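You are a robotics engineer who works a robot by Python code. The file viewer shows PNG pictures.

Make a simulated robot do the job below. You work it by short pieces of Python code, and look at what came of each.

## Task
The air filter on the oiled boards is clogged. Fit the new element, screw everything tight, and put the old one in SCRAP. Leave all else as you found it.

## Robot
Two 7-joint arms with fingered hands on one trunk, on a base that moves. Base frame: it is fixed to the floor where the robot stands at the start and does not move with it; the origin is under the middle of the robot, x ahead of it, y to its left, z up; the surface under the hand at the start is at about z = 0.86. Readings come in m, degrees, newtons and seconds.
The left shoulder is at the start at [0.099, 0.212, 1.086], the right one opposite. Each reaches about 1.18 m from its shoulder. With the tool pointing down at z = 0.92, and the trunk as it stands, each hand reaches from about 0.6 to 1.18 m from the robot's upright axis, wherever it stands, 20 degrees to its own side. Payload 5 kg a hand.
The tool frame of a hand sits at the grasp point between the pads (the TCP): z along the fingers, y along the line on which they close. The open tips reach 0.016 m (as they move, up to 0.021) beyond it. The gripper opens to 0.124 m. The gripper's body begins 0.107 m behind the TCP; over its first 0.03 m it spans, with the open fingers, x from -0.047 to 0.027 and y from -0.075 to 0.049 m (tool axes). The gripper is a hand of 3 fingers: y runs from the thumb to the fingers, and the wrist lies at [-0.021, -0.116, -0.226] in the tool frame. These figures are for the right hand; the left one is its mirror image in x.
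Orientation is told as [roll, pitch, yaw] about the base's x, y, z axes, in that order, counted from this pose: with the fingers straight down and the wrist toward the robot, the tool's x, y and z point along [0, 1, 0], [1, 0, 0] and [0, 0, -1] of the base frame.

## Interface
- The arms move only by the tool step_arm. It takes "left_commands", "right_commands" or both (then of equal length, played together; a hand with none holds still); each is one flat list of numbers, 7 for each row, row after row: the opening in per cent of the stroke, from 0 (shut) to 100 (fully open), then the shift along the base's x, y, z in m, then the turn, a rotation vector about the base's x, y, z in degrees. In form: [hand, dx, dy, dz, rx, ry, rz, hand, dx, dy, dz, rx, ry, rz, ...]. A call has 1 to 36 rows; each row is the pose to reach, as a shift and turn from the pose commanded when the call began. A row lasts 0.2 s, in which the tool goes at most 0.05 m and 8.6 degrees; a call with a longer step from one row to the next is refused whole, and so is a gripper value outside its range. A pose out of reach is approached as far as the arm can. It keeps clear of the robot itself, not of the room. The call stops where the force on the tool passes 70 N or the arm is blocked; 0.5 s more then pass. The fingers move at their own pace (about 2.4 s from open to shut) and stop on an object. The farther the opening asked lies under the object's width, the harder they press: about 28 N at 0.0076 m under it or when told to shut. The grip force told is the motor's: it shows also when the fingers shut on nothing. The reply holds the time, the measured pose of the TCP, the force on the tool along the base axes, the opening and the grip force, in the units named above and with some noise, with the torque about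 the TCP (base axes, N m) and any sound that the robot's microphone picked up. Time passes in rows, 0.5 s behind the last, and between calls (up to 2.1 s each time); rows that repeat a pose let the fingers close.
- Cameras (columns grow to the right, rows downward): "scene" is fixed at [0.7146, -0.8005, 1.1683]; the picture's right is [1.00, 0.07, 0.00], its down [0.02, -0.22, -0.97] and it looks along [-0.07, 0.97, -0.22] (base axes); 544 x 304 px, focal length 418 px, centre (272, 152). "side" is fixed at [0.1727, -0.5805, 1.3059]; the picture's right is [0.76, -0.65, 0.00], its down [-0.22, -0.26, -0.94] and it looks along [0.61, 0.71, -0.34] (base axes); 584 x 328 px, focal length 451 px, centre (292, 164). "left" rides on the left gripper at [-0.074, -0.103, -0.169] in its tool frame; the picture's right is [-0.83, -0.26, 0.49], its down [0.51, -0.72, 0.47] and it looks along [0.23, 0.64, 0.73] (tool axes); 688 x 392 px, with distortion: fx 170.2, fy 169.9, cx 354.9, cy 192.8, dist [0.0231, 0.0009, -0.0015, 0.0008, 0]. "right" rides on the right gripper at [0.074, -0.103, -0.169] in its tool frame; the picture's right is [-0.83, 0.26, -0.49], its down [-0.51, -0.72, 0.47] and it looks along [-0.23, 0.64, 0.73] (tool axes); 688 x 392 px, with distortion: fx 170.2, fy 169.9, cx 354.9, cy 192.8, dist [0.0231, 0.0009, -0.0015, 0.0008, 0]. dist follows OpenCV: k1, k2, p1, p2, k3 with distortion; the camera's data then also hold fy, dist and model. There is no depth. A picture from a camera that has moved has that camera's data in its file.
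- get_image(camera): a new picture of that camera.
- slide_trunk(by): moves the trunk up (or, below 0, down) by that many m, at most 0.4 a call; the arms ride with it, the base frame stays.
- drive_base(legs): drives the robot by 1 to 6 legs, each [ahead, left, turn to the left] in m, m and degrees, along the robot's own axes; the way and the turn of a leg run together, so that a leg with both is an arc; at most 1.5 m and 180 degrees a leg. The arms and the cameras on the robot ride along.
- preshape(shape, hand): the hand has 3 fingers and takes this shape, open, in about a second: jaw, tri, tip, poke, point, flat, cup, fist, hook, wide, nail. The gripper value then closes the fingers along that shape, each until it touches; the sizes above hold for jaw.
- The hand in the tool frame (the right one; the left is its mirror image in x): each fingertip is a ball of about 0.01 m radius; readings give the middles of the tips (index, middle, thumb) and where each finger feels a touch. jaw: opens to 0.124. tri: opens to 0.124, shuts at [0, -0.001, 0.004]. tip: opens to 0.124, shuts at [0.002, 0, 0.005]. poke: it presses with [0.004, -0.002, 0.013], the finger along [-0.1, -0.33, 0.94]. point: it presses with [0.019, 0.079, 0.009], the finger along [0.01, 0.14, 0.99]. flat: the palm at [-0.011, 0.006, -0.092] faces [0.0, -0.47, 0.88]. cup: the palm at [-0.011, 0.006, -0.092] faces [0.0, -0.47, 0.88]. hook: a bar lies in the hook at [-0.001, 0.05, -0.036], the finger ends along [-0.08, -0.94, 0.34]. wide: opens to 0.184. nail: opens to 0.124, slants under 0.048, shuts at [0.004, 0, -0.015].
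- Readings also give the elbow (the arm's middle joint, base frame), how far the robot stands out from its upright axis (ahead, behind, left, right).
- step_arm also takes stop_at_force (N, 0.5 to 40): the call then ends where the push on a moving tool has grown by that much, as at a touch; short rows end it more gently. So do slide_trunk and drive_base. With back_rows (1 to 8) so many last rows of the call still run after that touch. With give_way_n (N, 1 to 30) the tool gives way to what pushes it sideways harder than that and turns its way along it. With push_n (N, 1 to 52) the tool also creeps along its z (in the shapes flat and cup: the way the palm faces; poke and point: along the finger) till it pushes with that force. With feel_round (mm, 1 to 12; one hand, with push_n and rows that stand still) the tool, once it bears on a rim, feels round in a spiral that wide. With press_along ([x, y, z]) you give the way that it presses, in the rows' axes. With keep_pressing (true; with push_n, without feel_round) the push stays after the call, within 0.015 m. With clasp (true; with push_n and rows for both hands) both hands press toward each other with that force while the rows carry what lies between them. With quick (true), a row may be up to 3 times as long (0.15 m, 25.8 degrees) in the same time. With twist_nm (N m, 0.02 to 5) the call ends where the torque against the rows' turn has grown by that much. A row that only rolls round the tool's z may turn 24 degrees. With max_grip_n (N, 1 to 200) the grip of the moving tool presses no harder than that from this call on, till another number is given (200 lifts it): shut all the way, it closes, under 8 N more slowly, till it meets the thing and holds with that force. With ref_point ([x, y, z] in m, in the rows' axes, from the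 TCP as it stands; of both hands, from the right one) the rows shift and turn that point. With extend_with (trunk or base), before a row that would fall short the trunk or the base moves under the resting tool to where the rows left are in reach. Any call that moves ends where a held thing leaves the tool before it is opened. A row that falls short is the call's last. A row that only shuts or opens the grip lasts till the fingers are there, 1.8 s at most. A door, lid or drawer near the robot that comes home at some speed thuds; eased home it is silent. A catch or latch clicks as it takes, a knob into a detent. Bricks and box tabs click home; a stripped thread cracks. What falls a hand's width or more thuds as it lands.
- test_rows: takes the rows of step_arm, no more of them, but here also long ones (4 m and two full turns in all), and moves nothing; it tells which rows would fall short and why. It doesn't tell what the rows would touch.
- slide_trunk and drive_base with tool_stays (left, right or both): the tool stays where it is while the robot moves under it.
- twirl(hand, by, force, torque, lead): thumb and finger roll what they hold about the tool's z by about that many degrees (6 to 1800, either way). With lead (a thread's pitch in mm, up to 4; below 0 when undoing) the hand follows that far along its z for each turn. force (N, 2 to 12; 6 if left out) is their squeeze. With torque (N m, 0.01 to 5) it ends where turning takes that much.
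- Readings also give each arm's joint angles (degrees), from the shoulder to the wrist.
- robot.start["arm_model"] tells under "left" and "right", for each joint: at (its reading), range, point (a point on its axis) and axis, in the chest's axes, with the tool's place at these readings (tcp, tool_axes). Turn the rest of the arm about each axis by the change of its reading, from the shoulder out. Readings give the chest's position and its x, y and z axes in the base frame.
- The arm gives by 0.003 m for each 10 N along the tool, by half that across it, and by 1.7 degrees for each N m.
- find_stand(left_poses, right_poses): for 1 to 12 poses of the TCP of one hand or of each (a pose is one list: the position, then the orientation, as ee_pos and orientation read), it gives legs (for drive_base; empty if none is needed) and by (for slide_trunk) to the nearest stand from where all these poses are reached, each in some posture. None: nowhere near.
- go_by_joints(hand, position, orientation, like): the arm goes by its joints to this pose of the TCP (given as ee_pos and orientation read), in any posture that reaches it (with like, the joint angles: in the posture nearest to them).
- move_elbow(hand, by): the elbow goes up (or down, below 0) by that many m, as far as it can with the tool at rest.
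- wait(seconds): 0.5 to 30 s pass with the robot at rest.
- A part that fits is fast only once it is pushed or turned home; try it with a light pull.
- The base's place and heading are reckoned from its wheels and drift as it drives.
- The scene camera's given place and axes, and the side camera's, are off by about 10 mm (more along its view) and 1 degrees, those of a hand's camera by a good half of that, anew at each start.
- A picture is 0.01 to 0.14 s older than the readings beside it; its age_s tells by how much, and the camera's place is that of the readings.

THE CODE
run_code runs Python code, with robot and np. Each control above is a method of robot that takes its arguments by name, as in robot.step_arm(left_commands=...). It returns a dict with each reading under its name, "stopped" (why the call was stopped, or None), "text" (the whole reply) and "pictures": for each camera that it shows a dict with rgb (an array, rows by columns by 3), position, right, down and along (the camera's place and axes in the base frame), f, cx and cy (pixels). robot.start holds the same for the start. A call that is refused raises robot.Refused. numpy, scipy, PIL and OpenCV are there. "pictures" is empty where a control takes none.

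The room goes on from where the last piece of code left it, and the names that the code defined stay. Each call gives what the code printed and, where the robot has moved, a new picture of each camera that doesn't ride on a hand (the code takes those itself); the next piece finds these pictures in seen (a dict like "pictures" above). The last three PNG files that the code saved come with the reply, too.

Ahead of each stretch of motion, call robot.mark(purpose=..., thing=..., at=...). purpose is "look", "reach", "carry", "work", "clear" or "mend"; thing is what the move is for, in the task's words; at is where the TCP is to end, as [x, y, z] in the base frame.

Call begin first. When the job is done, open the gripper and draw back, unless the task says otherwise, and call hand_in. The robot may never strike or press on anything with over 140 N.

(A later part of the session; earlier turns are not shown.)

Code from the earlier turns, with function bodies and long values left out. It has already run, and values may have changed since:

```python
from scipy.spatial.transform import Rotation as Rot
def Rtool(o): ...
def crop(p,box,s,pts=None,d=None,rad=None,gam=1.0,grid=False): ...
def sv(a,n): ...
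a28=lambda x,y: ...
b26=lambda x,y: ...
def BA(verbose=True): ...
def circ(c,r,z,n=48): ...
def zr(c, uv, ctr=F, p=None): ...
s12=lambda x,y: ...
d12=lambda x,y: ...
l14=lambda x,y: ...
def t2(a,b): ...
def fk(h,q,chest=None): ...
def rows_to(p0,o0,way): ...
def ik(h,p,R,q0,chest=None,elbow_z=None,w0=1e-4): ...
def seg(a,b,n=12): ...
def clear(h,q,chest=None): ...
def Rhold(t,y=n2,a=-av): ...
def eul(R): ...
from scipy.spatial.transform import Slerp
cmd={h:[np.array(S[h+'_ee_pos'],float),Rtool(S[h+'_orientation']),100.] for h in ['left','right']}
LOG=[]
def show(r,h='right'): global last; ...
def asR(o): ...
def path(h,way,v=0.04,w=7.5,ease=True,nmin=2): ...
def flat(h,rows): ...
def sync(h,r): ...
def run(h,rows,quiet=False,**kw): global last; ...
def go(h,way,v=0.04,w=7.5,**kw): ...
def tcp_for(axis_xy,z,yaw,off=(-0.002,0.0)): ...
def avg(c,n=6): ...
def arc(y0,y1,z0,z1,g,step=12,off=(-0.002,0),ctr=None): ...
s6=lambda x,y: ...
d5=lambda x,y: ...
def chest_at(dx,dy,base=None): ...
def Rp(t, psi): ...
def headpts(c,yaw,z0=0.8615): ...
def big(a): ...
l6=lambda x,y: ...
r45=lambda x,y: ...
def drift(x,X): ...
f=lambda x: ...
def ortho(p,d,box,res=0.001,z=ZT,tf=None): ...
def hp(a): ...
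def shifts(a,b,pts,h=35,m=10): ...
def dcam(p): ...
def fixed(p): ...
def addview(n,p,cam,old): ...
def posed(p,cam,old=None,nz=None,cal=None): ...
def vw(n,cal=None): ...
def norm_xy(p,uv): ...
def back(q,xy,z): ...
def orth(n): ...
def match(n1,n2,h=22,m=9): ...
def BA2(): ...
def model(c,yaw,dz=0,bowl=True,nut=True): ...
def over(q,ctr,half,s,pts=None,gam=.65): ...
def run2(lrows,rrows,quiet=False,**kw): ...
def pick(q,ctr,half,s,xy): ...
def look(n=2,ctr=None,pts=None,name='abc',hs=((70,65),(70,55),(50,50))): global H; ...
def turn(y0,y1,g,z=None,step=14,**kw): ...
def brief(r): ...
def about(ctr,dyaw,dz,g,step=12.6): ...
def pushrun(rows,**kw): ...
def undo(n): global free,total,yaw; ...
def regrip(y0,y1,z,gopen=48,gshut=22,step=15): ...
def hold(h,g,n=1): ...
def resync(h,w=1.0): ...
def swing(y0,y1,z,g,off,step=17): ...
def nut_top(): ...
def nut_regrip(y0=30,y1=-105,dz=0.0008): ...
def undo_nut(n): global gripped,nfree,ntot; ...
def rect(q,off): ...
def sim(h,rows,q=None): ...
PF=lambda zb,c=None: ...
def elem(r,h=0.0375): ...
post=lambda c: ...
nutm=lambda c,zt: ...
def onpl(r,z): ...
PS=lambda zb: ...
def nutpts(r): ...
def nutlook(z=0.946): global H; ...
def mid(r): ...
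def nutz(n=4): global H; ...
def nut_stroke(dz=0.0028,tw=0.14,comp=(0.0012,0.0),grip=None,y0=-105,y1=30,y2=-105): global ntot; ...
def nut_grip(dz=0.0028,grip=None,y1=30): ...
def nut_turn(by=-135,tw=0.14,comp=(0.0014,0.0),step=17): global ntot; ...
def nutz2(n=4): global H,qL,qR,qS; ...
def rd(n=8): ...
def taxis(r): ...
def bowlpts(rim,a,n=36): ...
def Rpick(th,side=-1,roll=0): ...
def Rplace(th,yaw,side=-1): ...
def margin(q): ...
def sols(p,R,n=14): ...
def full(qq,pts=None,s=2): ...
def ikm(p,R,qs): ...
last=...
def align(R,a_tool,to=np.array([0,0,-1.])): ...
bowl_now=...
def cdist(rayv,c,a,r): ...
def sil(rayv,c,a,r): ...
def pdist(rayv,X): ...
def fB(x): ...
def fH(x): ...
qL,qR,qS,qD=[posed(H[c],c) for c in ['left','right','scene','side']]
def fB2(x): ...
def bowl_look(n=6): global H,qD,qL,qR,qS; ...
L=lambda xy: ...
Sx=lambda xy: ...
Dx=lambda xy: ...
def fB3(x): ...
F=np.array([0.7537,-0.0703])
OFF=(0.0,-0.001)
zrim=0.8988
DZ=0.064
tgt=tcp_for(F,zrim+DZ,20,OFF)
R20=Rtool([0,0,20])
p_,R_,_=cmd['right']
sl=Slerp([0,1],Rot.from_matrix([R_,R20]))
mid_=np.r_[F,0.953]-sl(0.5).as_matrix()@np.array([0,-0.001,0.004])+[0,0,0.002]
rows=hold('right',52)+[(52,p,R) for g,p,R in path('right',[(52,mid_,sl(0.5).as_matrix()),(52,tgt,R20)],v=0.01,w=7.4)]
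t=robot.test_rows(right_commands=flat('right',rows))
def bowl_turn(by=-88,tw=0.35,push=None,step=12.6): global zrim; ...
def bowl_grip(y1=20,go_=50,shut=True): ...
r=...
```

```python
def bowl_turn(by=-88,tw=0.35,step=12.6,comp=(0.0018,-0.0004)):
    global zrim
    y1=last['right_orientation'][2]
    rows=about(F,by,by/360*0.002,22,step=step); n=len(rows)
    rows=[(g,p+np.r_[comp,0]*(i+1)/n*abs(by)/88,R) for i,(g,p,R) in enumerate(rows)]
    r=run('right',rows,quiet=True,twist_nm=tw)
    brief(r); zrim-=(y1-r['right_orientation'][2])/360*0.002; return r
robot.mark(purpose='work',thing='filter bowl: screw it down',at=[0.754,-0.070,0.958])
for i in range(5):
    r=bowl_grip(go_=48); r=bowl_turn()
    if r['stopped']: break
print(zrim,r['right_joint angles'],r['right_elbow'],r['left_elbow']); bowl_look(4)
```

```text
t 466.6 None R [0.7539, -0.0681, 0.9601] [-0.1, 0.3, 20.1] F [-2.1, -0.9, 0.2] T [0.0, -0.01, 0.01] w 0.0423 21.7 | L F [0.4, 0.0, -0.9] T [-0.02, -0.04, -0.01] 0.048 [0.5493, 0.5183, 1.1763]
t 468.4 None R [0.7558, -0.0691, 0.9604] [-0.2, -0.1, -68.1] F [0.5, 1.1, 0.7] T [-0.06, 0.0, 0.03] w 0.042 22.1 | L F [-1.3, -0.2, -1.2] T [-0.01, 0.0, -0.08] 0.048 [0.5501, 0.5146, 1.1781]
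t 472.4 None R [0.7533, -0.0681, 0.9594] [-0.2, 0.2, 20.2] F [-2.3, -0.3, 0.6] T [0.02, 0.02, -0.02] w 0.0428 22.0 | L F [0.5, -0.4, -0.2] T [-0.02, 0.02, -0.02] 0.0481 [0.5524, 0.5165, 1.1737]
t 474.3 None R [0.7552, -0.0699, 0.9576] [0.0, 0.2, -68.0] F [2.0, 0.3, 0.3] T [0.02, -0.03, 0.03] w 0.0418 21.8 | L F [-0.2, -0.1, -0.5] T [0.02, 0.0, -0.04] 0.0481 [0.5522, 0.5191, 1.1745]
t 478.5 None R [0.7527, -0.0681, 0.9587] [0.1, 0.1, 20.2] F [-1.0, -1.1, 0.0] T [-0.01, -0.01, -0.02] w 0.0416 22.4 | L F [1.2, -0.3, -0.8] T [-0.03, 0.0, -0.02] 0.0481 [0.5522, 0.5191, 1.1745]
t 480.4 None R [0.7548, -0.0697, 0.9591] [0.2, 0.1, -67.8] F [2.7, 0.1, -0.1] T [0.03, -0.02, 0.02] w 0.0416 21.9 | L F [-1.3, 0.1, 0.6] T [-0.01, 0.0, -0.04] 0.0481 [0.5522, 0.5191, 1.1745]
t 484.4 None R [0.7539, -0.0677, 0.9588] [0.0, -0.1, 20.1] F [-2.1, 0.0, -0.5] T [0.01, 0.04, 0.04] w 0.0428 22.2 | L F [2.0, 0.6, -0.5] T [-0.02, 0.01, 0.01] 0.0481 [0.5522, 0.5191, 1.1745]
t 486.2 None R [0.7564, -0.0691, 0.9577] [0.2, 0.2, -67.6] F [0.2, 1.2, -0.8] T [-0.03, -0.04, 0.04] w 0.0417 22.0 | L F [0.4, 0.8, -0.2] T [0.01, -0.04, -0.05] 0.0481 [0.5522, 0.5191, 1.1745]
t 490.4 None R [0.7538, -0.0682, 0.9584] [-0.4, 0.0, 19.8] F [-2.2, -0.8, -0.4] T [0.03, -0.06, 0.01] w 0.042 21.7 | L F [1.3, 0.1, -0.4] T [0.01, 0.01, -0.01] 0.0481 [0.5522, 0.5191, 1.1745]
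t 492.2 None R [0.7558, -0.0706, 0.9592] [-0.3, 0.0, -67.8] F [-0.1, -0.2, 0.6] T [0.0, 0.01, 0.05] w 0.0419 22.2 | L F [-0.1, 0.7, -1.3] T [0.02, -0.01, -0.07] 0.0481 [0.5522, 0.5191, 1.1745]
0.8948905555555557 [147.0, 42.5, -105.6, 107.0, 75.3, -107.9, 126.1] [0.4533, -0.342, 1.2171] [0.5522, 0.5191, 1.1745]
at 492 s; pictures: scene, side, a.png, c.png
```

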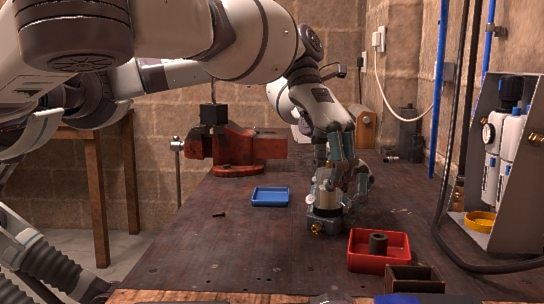

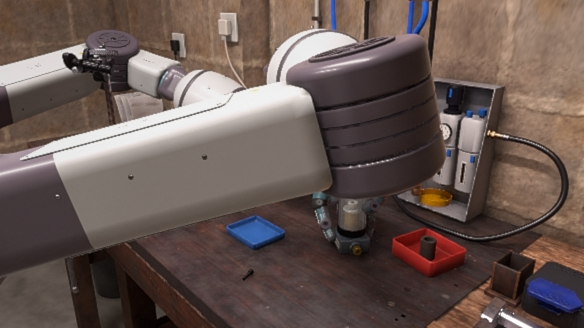

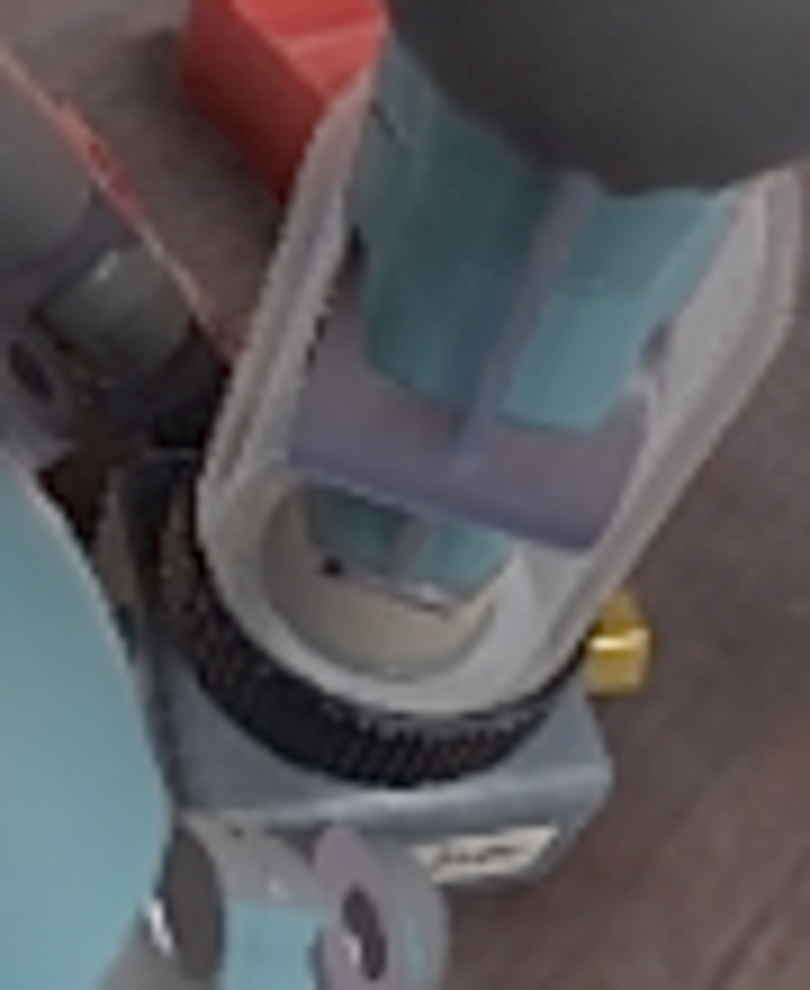

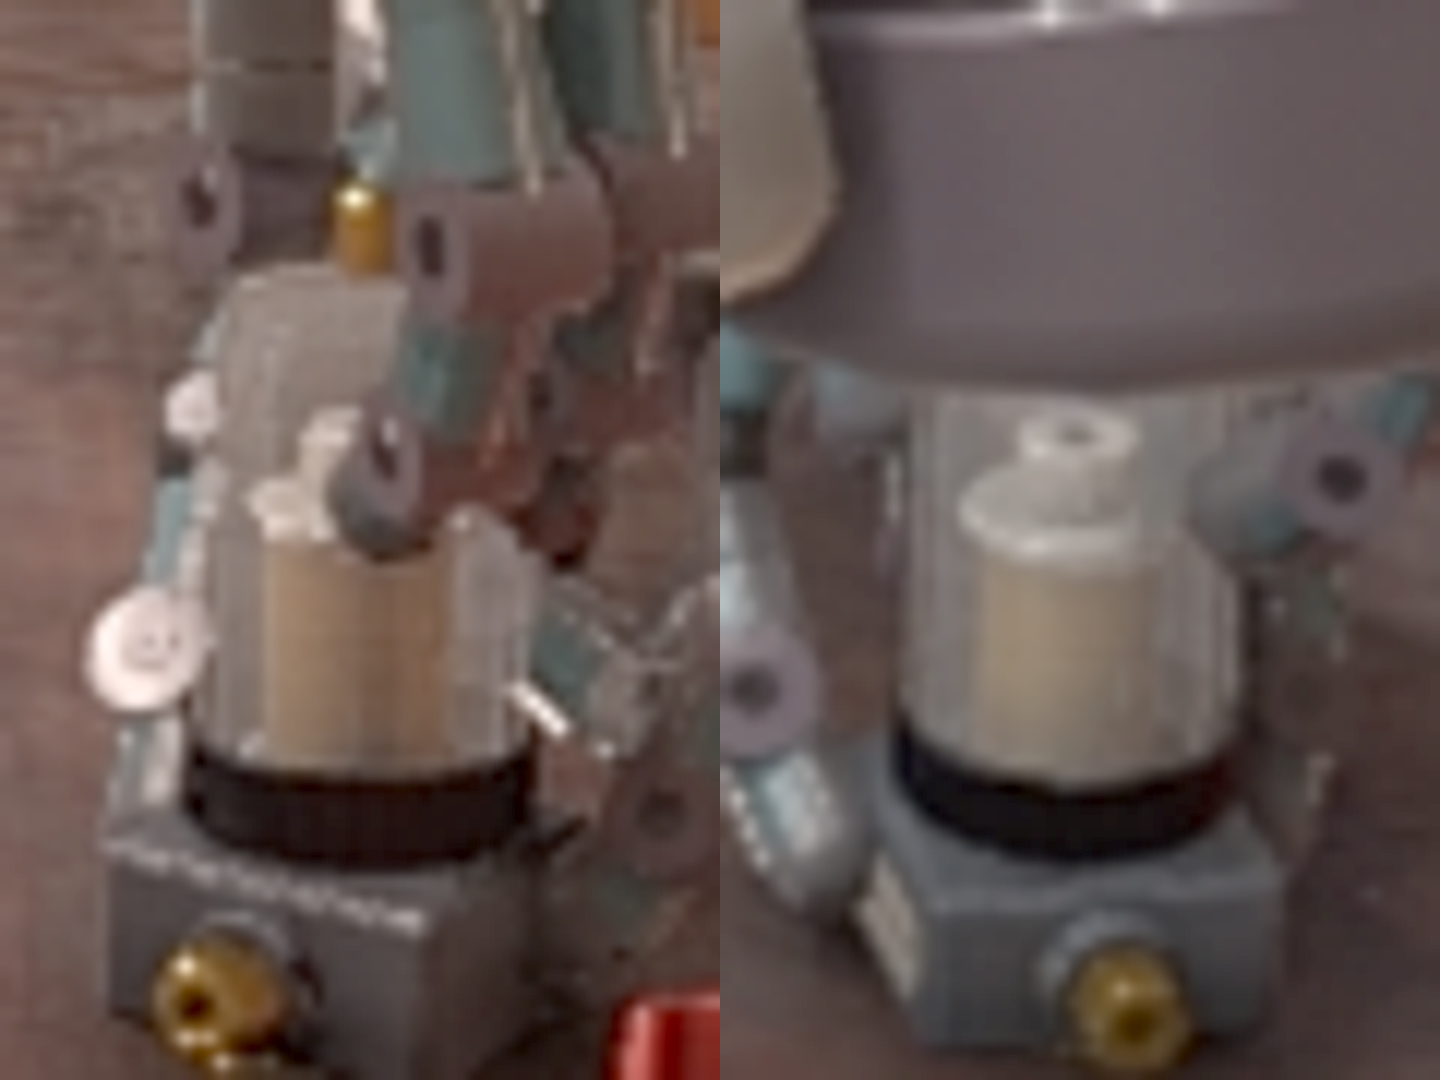

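```python
for i in range(6):
    r=bowl_grip(go_=48); r=bowl_turn(tw=0.25,step=11 if i<2 else 8)
    if r['stopped'] or abs(r['right_torque'][2])>0.17: break
print(zrim,taxis(r),r.get('right_touch')); bowl_look(4)
```

```text
t 496.3 None R [0.7534, -0.0682, 0.9563] [-0.2, 0.4, 19.7] F [-0.4, -0.1, -0.6] T [0.01, 0.01, -0.01] w 0.0436 22.1 | L F [0.6, 0.0, -0.4] T [-0.04, -0.02, -0.05] 0.0481 [0.5522, 0.5191, 1.1745]
t 498.4 None R [0.7539, -0.0693, 0.9564] [0.0, 0.1, -67.7] F [-0.3, -0.8, 1.1] T [-0.03, 0.0, 0.01] w 0.0428 22.8 | L F [0.4, 0.5, -0.2] T [-0.03, -0.01, -0.02] 0.0481 [0.5483, 0.5177, 1.1761]
t 502.5 None R [0.7533, -0.0693, 0.9574] [-0.4, 0.0, 19.7] F [-2.7, -0.1, 0.7] T [0.03, -0.02, 0.0] w 0.0423 22.1 | L F [1.4, 0.0, -0.1] T [-0.01, 0.04, 0.02] 0.0481 [0.5483, 0.5177, 1.1761]
t 504.6 None R [0.755, -0.0693, 0.9575] [-0.3, 0.1, -68.0] F [0.9, 2.6, 0.4] T [-0.04, 0.0, 0.03] w 0.0418 21.8 | L F [-0.3, -1.7, 0.2] T [-0.03, 0.05, -0.04] 0.0478 [0.5483, 0.5177, 1.1761]
t 508.6 None R [0.7533, -0.0687, 0.9544] [-0.4, 0.3, 20.3] F [-1.7, -0.2, 0.9] T [0.01, -0.03, -0.01] w 0.0435 22.5 | L F [0.5, -0.6, -0.8] T [0.01, 0.05, 0.0] 0.0481 [0.5521, 0.5181, 1.1778]
t 511.2 None R [0.7543, -0.0689, 0.9561] [0.1, 0.1, -67.8] F [-0.3, 0.1, -0.1] T [-0.04, 0.02, 0.03] w 0.0424 22.0 | L F [-0.7, -0.5, 0.0] T [0.02, 0.0, -0.04] 0.0481 [0.5521, 0.5181, 1.1778]
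t 515.3 None R [0.7535, -0.0692, 0.9561] [-0.3, 0.0, 20.0] F [-3.2, -0.6, -0.3] T [-0.02, 0.05, -0.02] w 0.0437 22.5 | L F [1.4, 0.5, -0.3] T [-0.01, -0.01, 0.01] 0.0481 [0.5479, 0.5135, 1.1744]
t 517.4 stopped in row 8 (right hand): the torque grew by the amount asked; the commanded pose is now the measured one R [0.7536, -0.0689, 0.9553] [0.2, 0.1, -33.8] F [-1.9, -0.3, 1.3] T [-0.01, -0.07, 0.19] w 0.0414 21.5 | L F [2.9, 1.2, -1.0] T [0.0, 0.04, -0.1] 0.0481 [0.5509, 0.5177, 1.1715]
    {'stopped in row 8 (right hand)': 'the torque grew by the amount asked; the commanded pose is now the measured one'}
0.8931294444444448 [np.float64(0.193), np.float64(-0.12)] [[0.0101, 0.0234, 0.0045], [-0.0095, 0.0238, 0.0039], [-0.0017, -0.0253, 0.0027]]
at 517 s; pictures: scene, side, a.png, c.png
```

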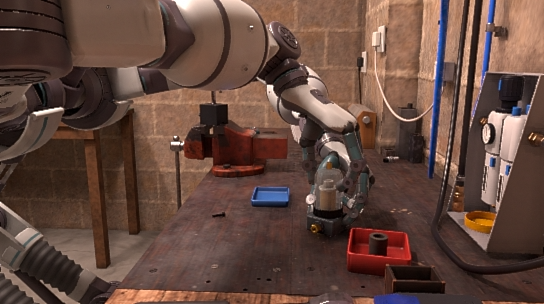

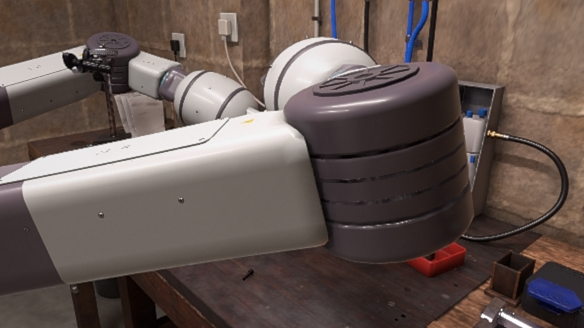

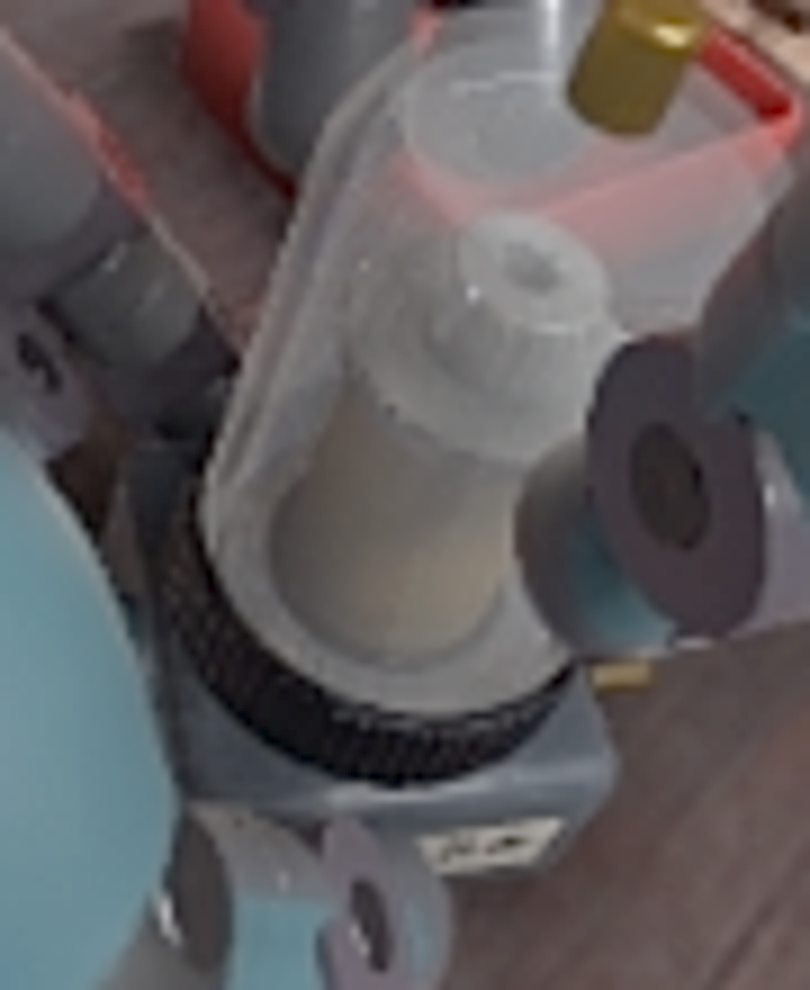

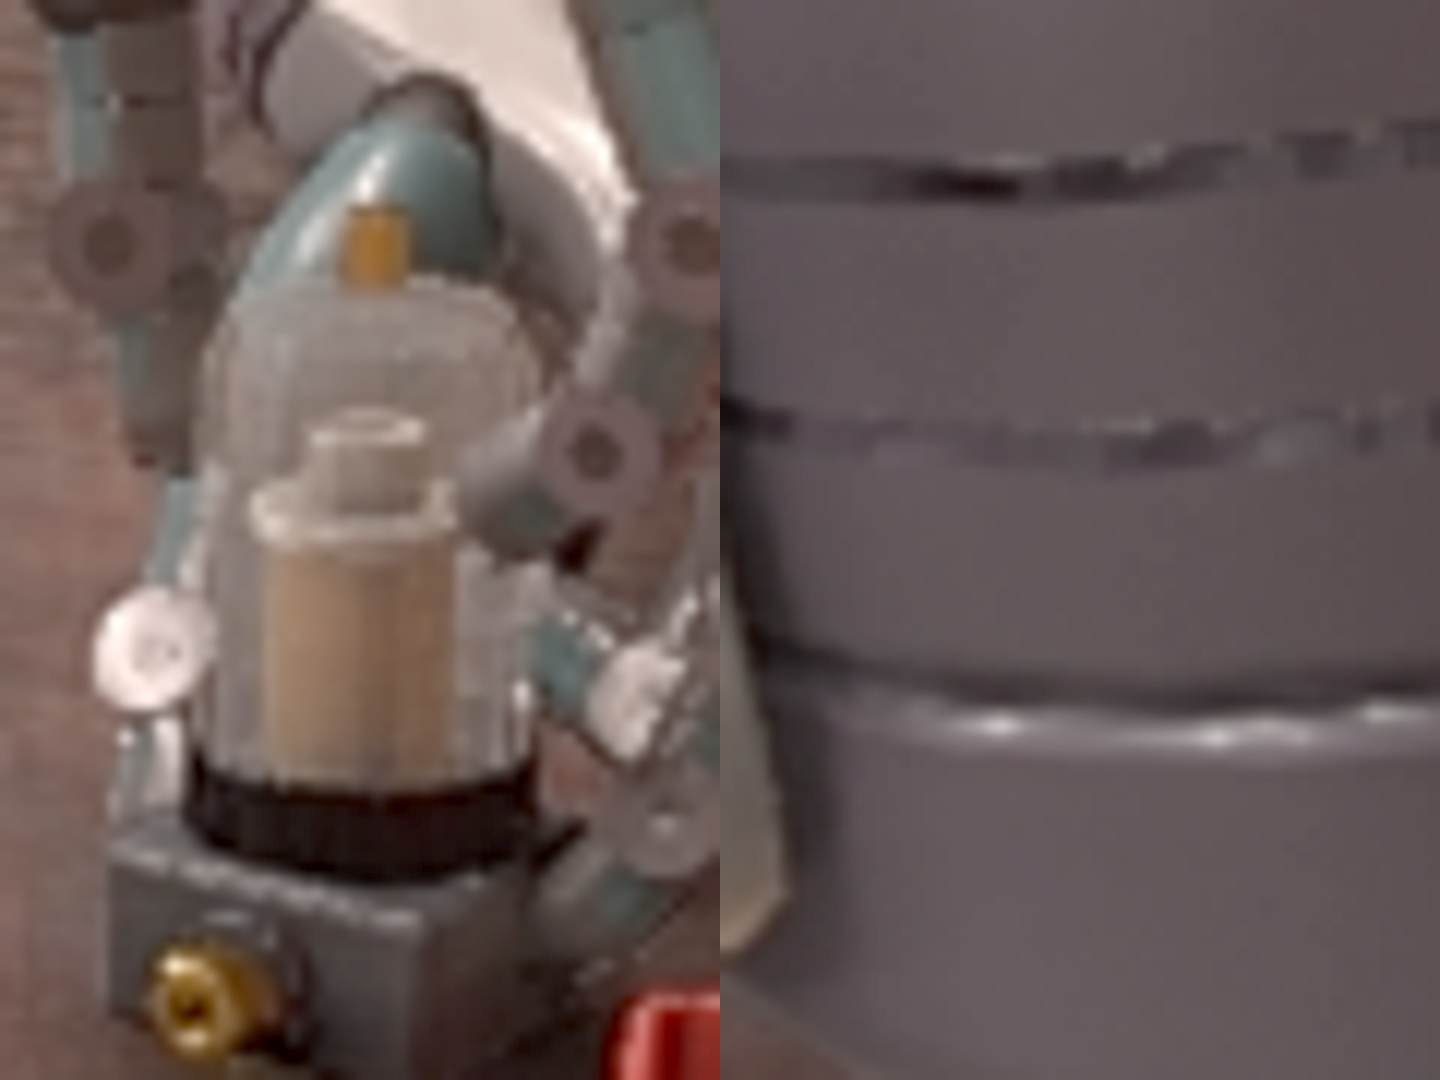

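```python
robot.mark(purpose='work',thing='filter bowl: tighten it',at=[0.754,-0.069,0.955])
B0=qL
r=run('right',about(F,-33,0,22,step=3),quiet=True,twist_nm=0.32,max_grip_n=28); brief(r); print(taxis(r),r.get('right_touch'),r['right_fingertips']); print(r['left_orientation'],r['left_touch'],r['left_fingertips'])
bowl_look(5)
sv(np.hstack([over(B0,np.r_[F,0.9],(40,40),9),over(qL,np.r_[F,0.9],(40,40),9)]),'b.png')
```

```text
t 519.1 stopped in row 4 (right hand): the torque grew by the amount asked; the commanded pose is now the measured one R [0.7535, -0.0684, 0.9553] [0.2, 0.2, -42.8] F [-2.3, 0.5, -0.3] T [-0.01, 0.01, 0.38] w 0.0402 27.5 | L F [0.8, -0.4, 0.4] T [0.05, 0.13, -0.36] 0.0484 [0.5509, 0.518, 1.1637]
    {'stopped in row 4 (right hand)': 'the torque grew by the amount asked; the commanded pose is now the measured one'}
[np.float64(0.384), np.float64(-0.369)] [[0.0086, 0.0228, 0.0044], [-0.0102, 0.0241, 0.0055], [-0.0019, -0.0251, 0.0027]] [[0.0119, 0.0286, 0.0048], [-0.0117, 0.0309, 0.0053], [-0.0016, -0.0331, 0.0035]]
[-46.0, 0.7, -31.8] [[-0.001, 0.0291, 0.0047], None, [0.0012, -0.0288, 0.0038]] [[-0.0005, 0.0344, 0.0049], [0.013, -0.0021, -0.0706], [0.0025, -0.0364, 0.0031]]
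at 519 s; pictures: scene, side, a.png, c.png, b.png
```

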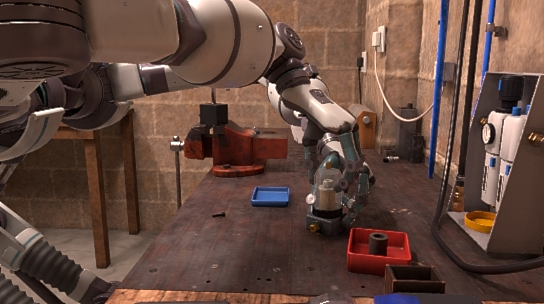

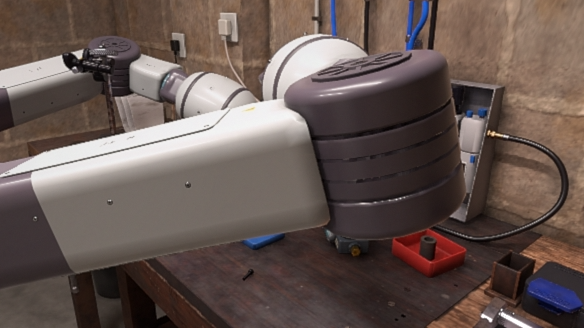

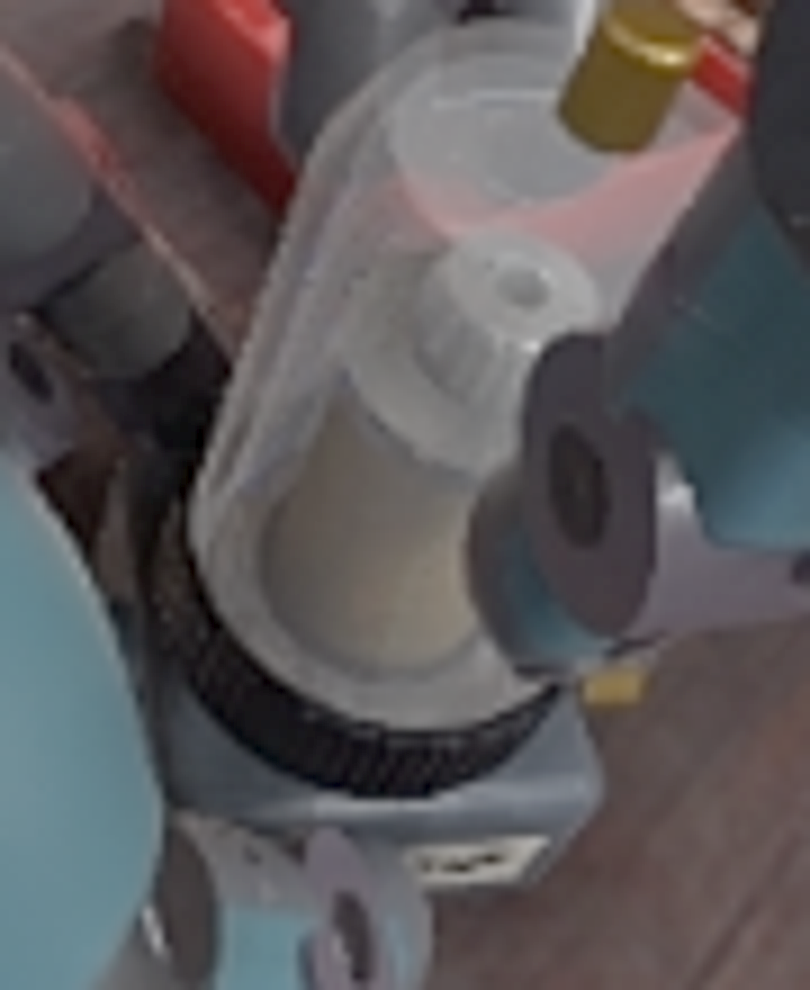

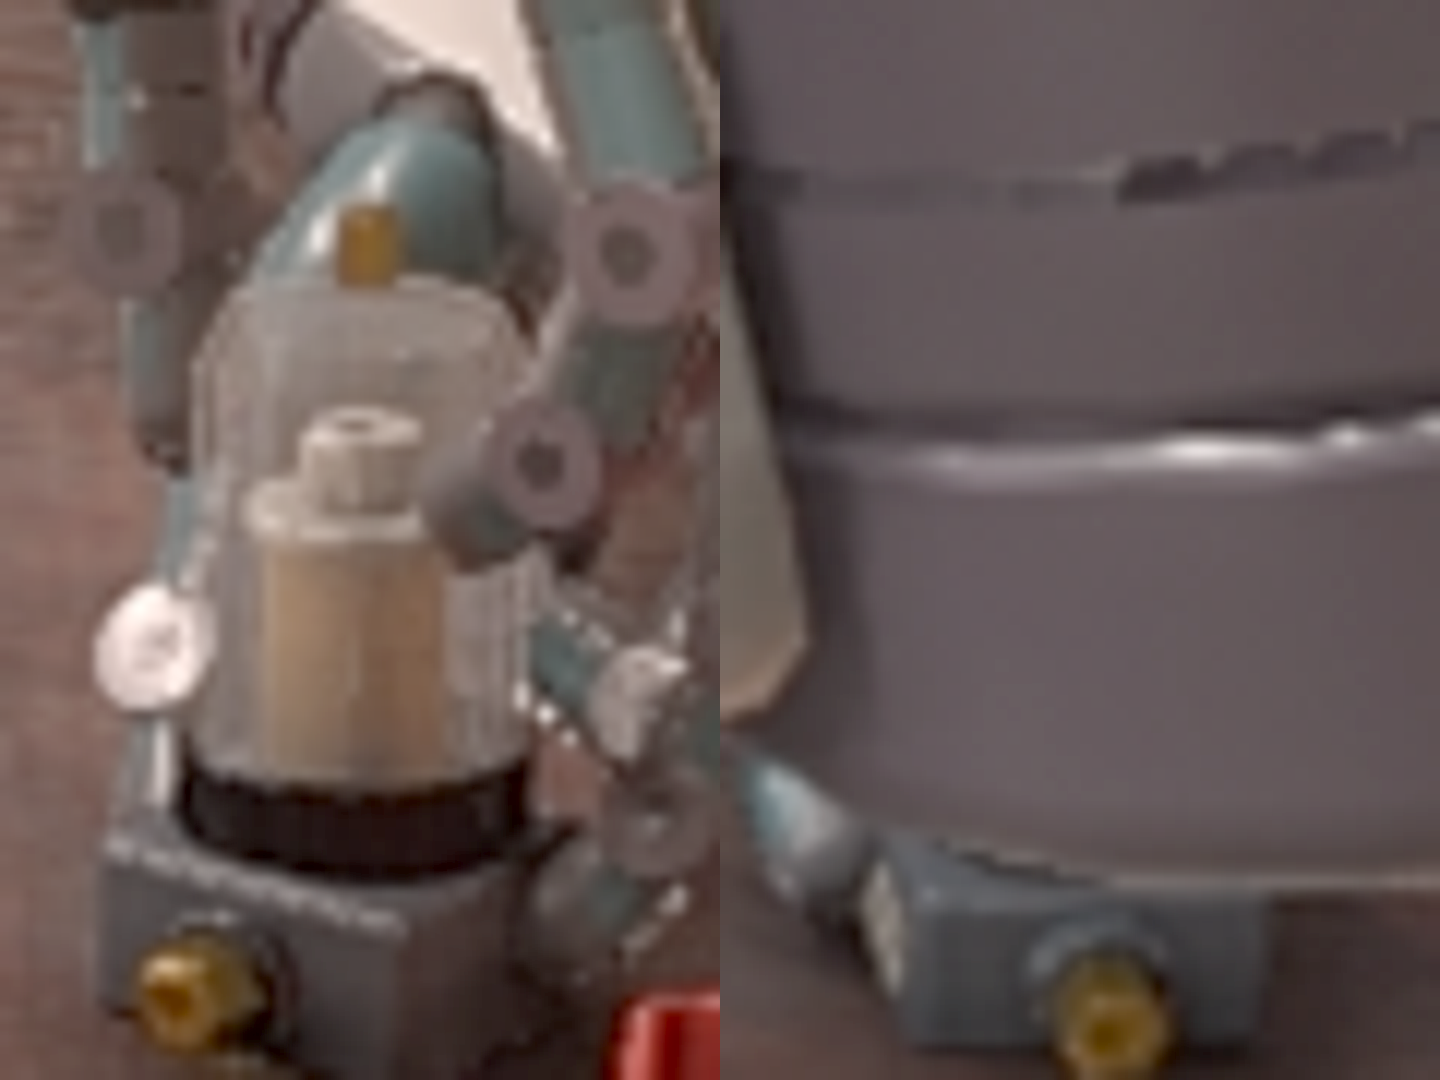

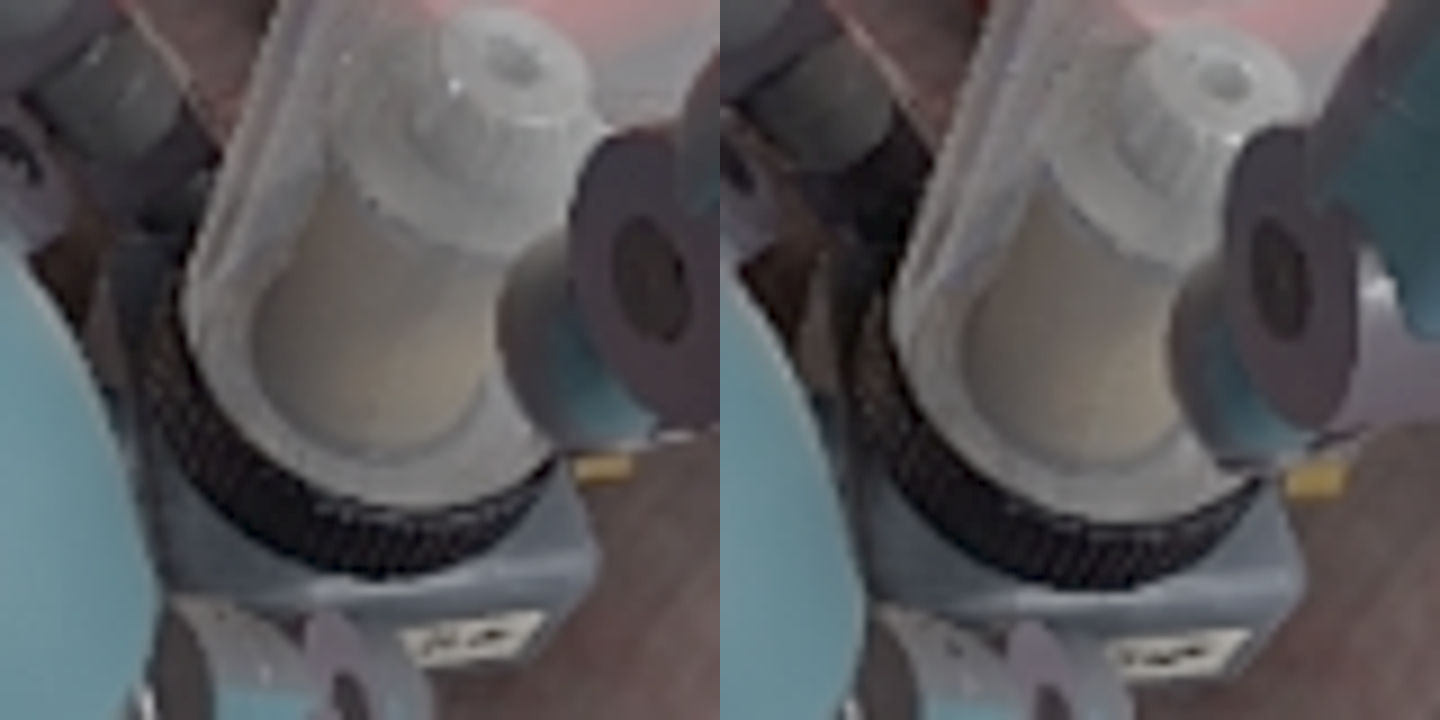

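```python
B0=qL
r=run('right',about(F,-20,0,22,step=2.5),quiet=True,twist_nm=0.33); brief(r); print(taxis(r),r.get('right_touch'),r['right_fingertips']); print(r['left_orientation'],r.get('left_touch'),r['left_fingertips'])
bowl_look(5)
sv(np.hstack([over(B0,np.r_[F,0.9],(40,40),9),over(qL,np.r_[F,0.9],(40,40),9)]),'b.png')
```

```text
t 520.5 stopped in row 4 (right hand): the torque grew by the amount asked; the commanded pose is now the measured one R [0.7534, -0.0683, 0.9557] [0.2, 0.2, -48.6] F [-2.2, -0.3, -0.1] T [-0.01, 0.03, 0.62] w 0.0398 28.1 | L F [3.1, -0.2, -1.1] T [0.06, 0.04, -0.59] 0.0483 [0.5506, 0.5162, 1.1526]
    {'stopped in row 4 (right hand)': 'the torque grew by the amount asked; the commanded pose is now the measured one'}
[np.float64(0.624), np.float64(-0.622)] [[0.0089, 0.0222, 0.0042], [-0.0096, 0.0253, 0.0045], [-0.0036, -0.0251, 0.003]] [[0.0133, 0.0279, 0.0039], [-0.0117, 0.0309, 0.0053], [-0.0029, -0.0331, 0.0029]]
[-45.9, 1.0, -33.4] [[-0.0009, 0.0301, 0.0043], None, [0.0019, -0.0279, 0.0046]] [[-0.0005, 0.0359, 0.0048], [0.013, -0.0021, -0.0706], [0.0025, -0.0364, 0.0031]]
at 520 s; pictures: scene, side, a.png, c.png, b.png
```

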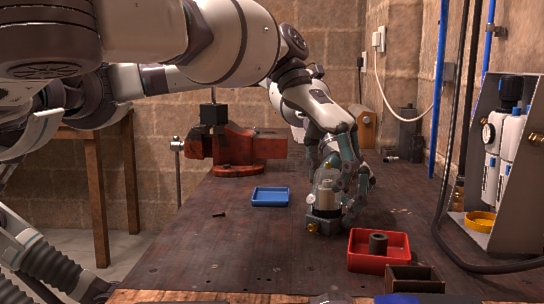

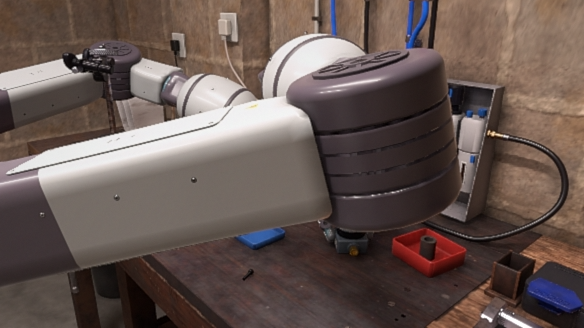

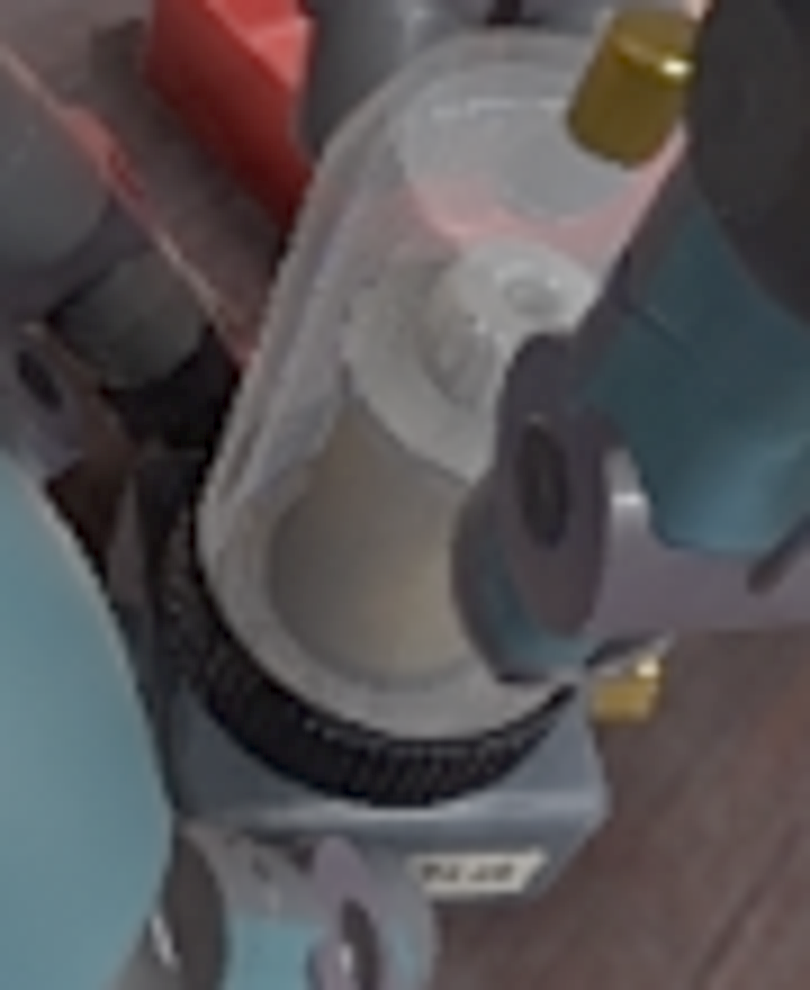

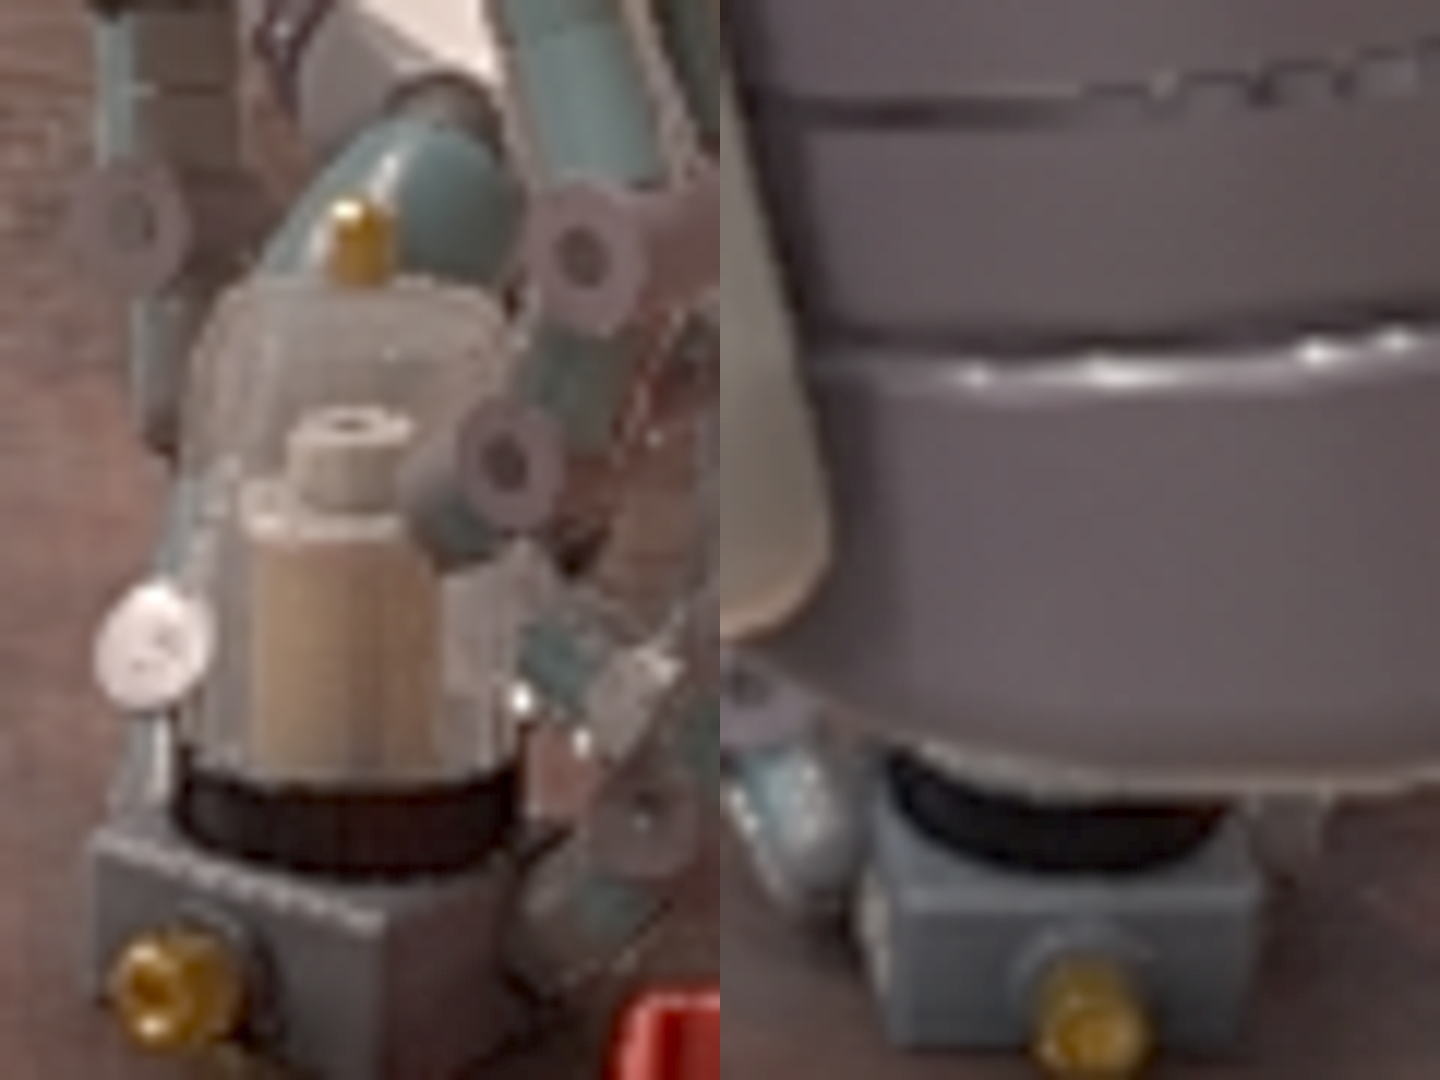

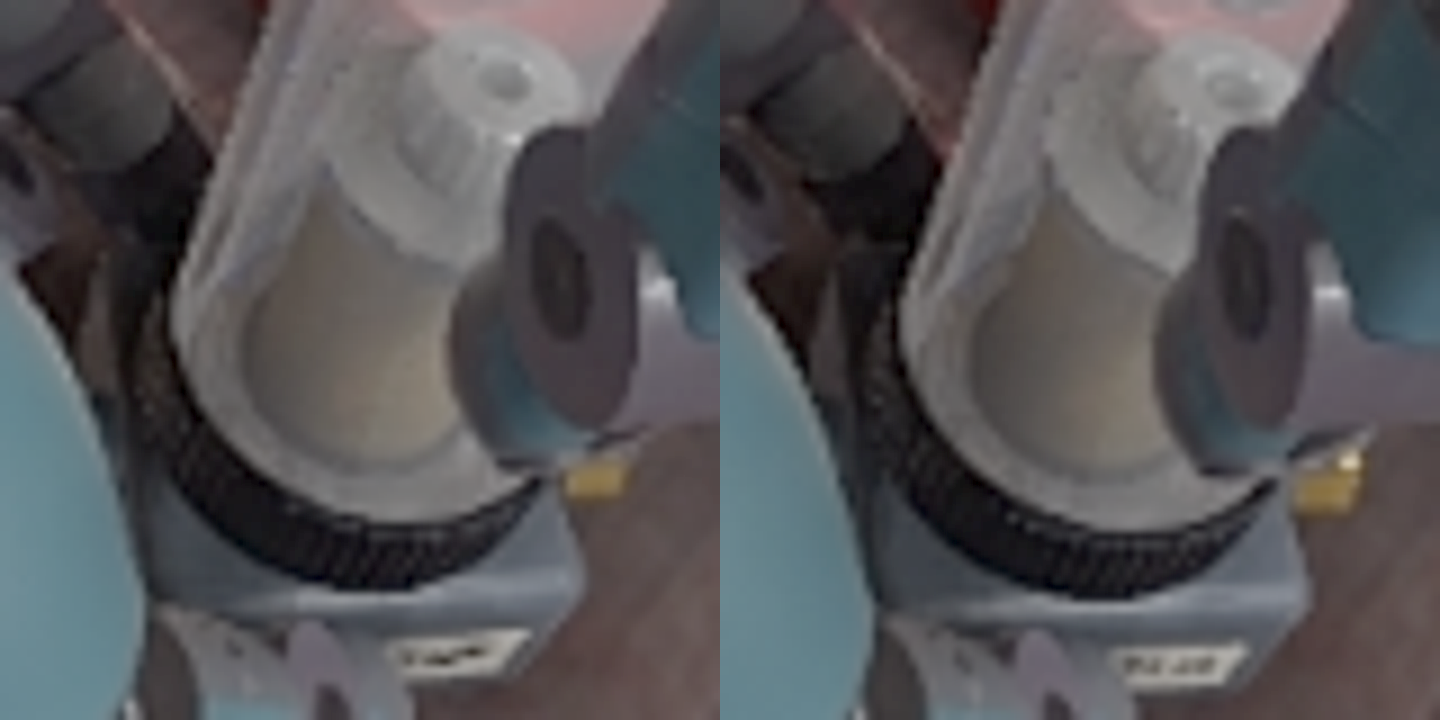

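```python
print(cmd['left'][0],eul(cmd['left'][1]),cmd['left'][2],last['left_ee_pos'])
pl,Rl,_=cmd['left']
wayL=[(62,pl-Rl[:,2]*0.05,Rl),(65,pl-Rl[:,2]*0.11+[0.01,0.0,0.05],Rl)]
rowsL=path('left',wayL,v=0.02); print(len(rowsL))
_=sim('left',rowsL[::2]+[rowsL[-1]])
sync('right',last); pr,Rr_,_=cmd['right']
wayR=[(60,pr+[0,0,0.055],Rr_),(70,pr+[-0.05,-0.13,0.12],Rtool([0,0,-25]))]
rowsR=path('right',wayR,v=0.025,w=5); print(len(rowsR)); _=sim('right',rowsR[::3]+[rowsR[-1]])
print(robot.test_rows(left_commands=flat('left',rowsL))['text'][:100]); print(robot.test_rows(right_commands=flat('right',rowsR))['text'][:100])
```

```text
[ 0.7605     -0.05877372  0.8822    ] [-46.   0. -30.] 25 [0.7578, -0.0603, 0.8814]
9
[ 0.764 -0.052  0.889] [ 139.   22. -115.   92.  129.  -15.   30.] 0.0 [0.55 0.52 1.18] [0.75 0.16 1.03] [0.157, 0.13]
[ 0.777 -0.03   0.913] [ 139.   24. -113.   91.  130.  -19.   28.] 0.0 [0.54 0.54 1.18] [0.76 0.18 1.05] [0.168, 0.142]
[ 0.791 -0.011  0.948] [ 140.   26. -110.   90.  131.  -24.   26.] 0.0 [0.53 0.56 1.18] [0.78 0.2  1.09] [0.179, 0.168]
[0.803 0.004 0.984] [ 141.   27. -108.   88.  133.  -28.   25.] 0.0 [0.53 0.57 1.19] [0.79 0.21 1.13] [0.187, 0.198]
[0.81  0.01  1.009] [ 142.   27. -106.   87.  134.  -30.   24.] 0.0 [0.53 0.57 1.2 ] [0.8  0.22 1.15] [0.191, 0.217]
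[0.81  0.01  1.009] [ 142.   27. -106.   87.  134.  -30.   24.] 0.0 [0.53 0.57 1.2 ] [0.8  0.22 1.15] [0.191, 0.217]
10
[ 0.753 -0.068  0.97 ] [ 149.   47. -105.  112.   70.  -99.  109.] 0.0 [ 0.43 -0.37  1.21] [0.66 0.   1.2 ] [0.395, 0.3]
[ 0.752 -0.072  1.025] [ 152.   48. -102.  111.   73. -100.  103.] 0.0 [ 0.41 -0.38  1.23] [ 0.66 -0.01  1.25] [0.396, 0.302]
[ 0.729 -0.13   1.066] [ 156.   58. -100.  114.   73.  -95.   85.] 0.0 [ 0.35 -0.43  1.22] [ 0.62 -0.09  1.29] [0.398, 0.344]
[ 0.703 -0.198  1.076] [157.  68. -99. 116.  74. -91.  70.] 0.0 [ 0.29 -0.47  1.2 ] [ 0.59 -0.17  1.3 ] [0.398, 0.402]
[ 0.703 -0.198  1.076] [157.  68. -99. 116.  74. -91.  70.] 0.0 [ 0.29 -0.47  1.2 ] [ 0.59 -0.17  1.3 ] [0.398, 0.402]
every row is in reach
left fingertips at the last pose, as now bent (base frame): [[0.836, -0.015, 1
every row is in reach
right fingertips at the last pose, as now bent (base frame): [[0.735, -0.199,
at 520 s; pictures: scene, side
```

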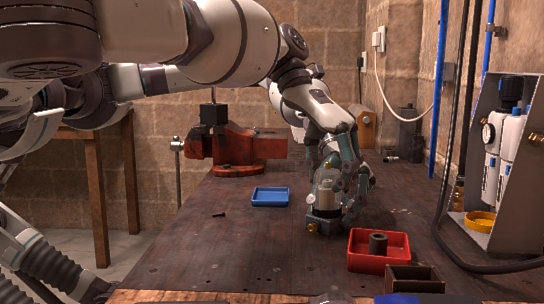

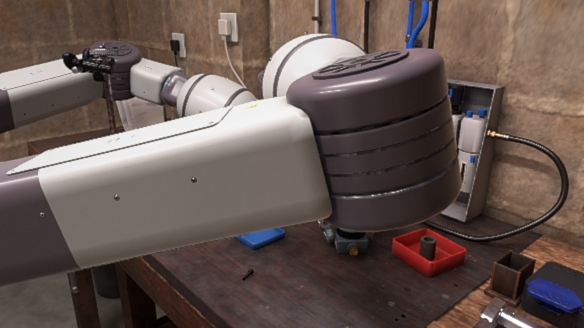

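```python
robot.mark(purpose='clear',thing='air filter (reassembled): let go of bowl and head',at=[float(v) for v in pr])
r=robot.step_arm(left_commands=[62.,0,0,0,0,0,0],right_commands=[58.,0,0,0,0,0,0]); last=r; LOG.append(r); cmd['left'][2]=62; cmd['right'][2]=58
brief(r); print(r['left_ee_pos'],r['left_orientation'],r.get('left_touch'),r.get('right_touch'),r['left_fingertips'],r['right_fingertips'])
look(3,ctr=np.r_[F,0.91])
```

```text
t 522.2 None R [0.7541, -0.0687, 0.9553] [0.2, 0.2, -49.7] F [-0.2, 0.2, 0.3] T [0.05, -0.02, 0.0] w 0.07 0.2 | L F [0.4, -0.2, 0.6] T [0.0, 0.02, -0.01] 0.0745 [0.5516, 0.518, 1.1596]
[0.7581, -0.0608, 0.8814] [-45.9, 0.8, -32.4] None None [[-0.0005, 0.0474, 0.0038], [0.0128, -0.005, -0.0572], [0.001, -0.0505, 0.0023]] [[0.0115, 0.0455, 0.0055], [-0.0124, 0.0457, 0.0042], [-0.0011, -0.0466, 0.0027]]
at 522 s; pictures: scene, side, a.png, b.png, c.png
```

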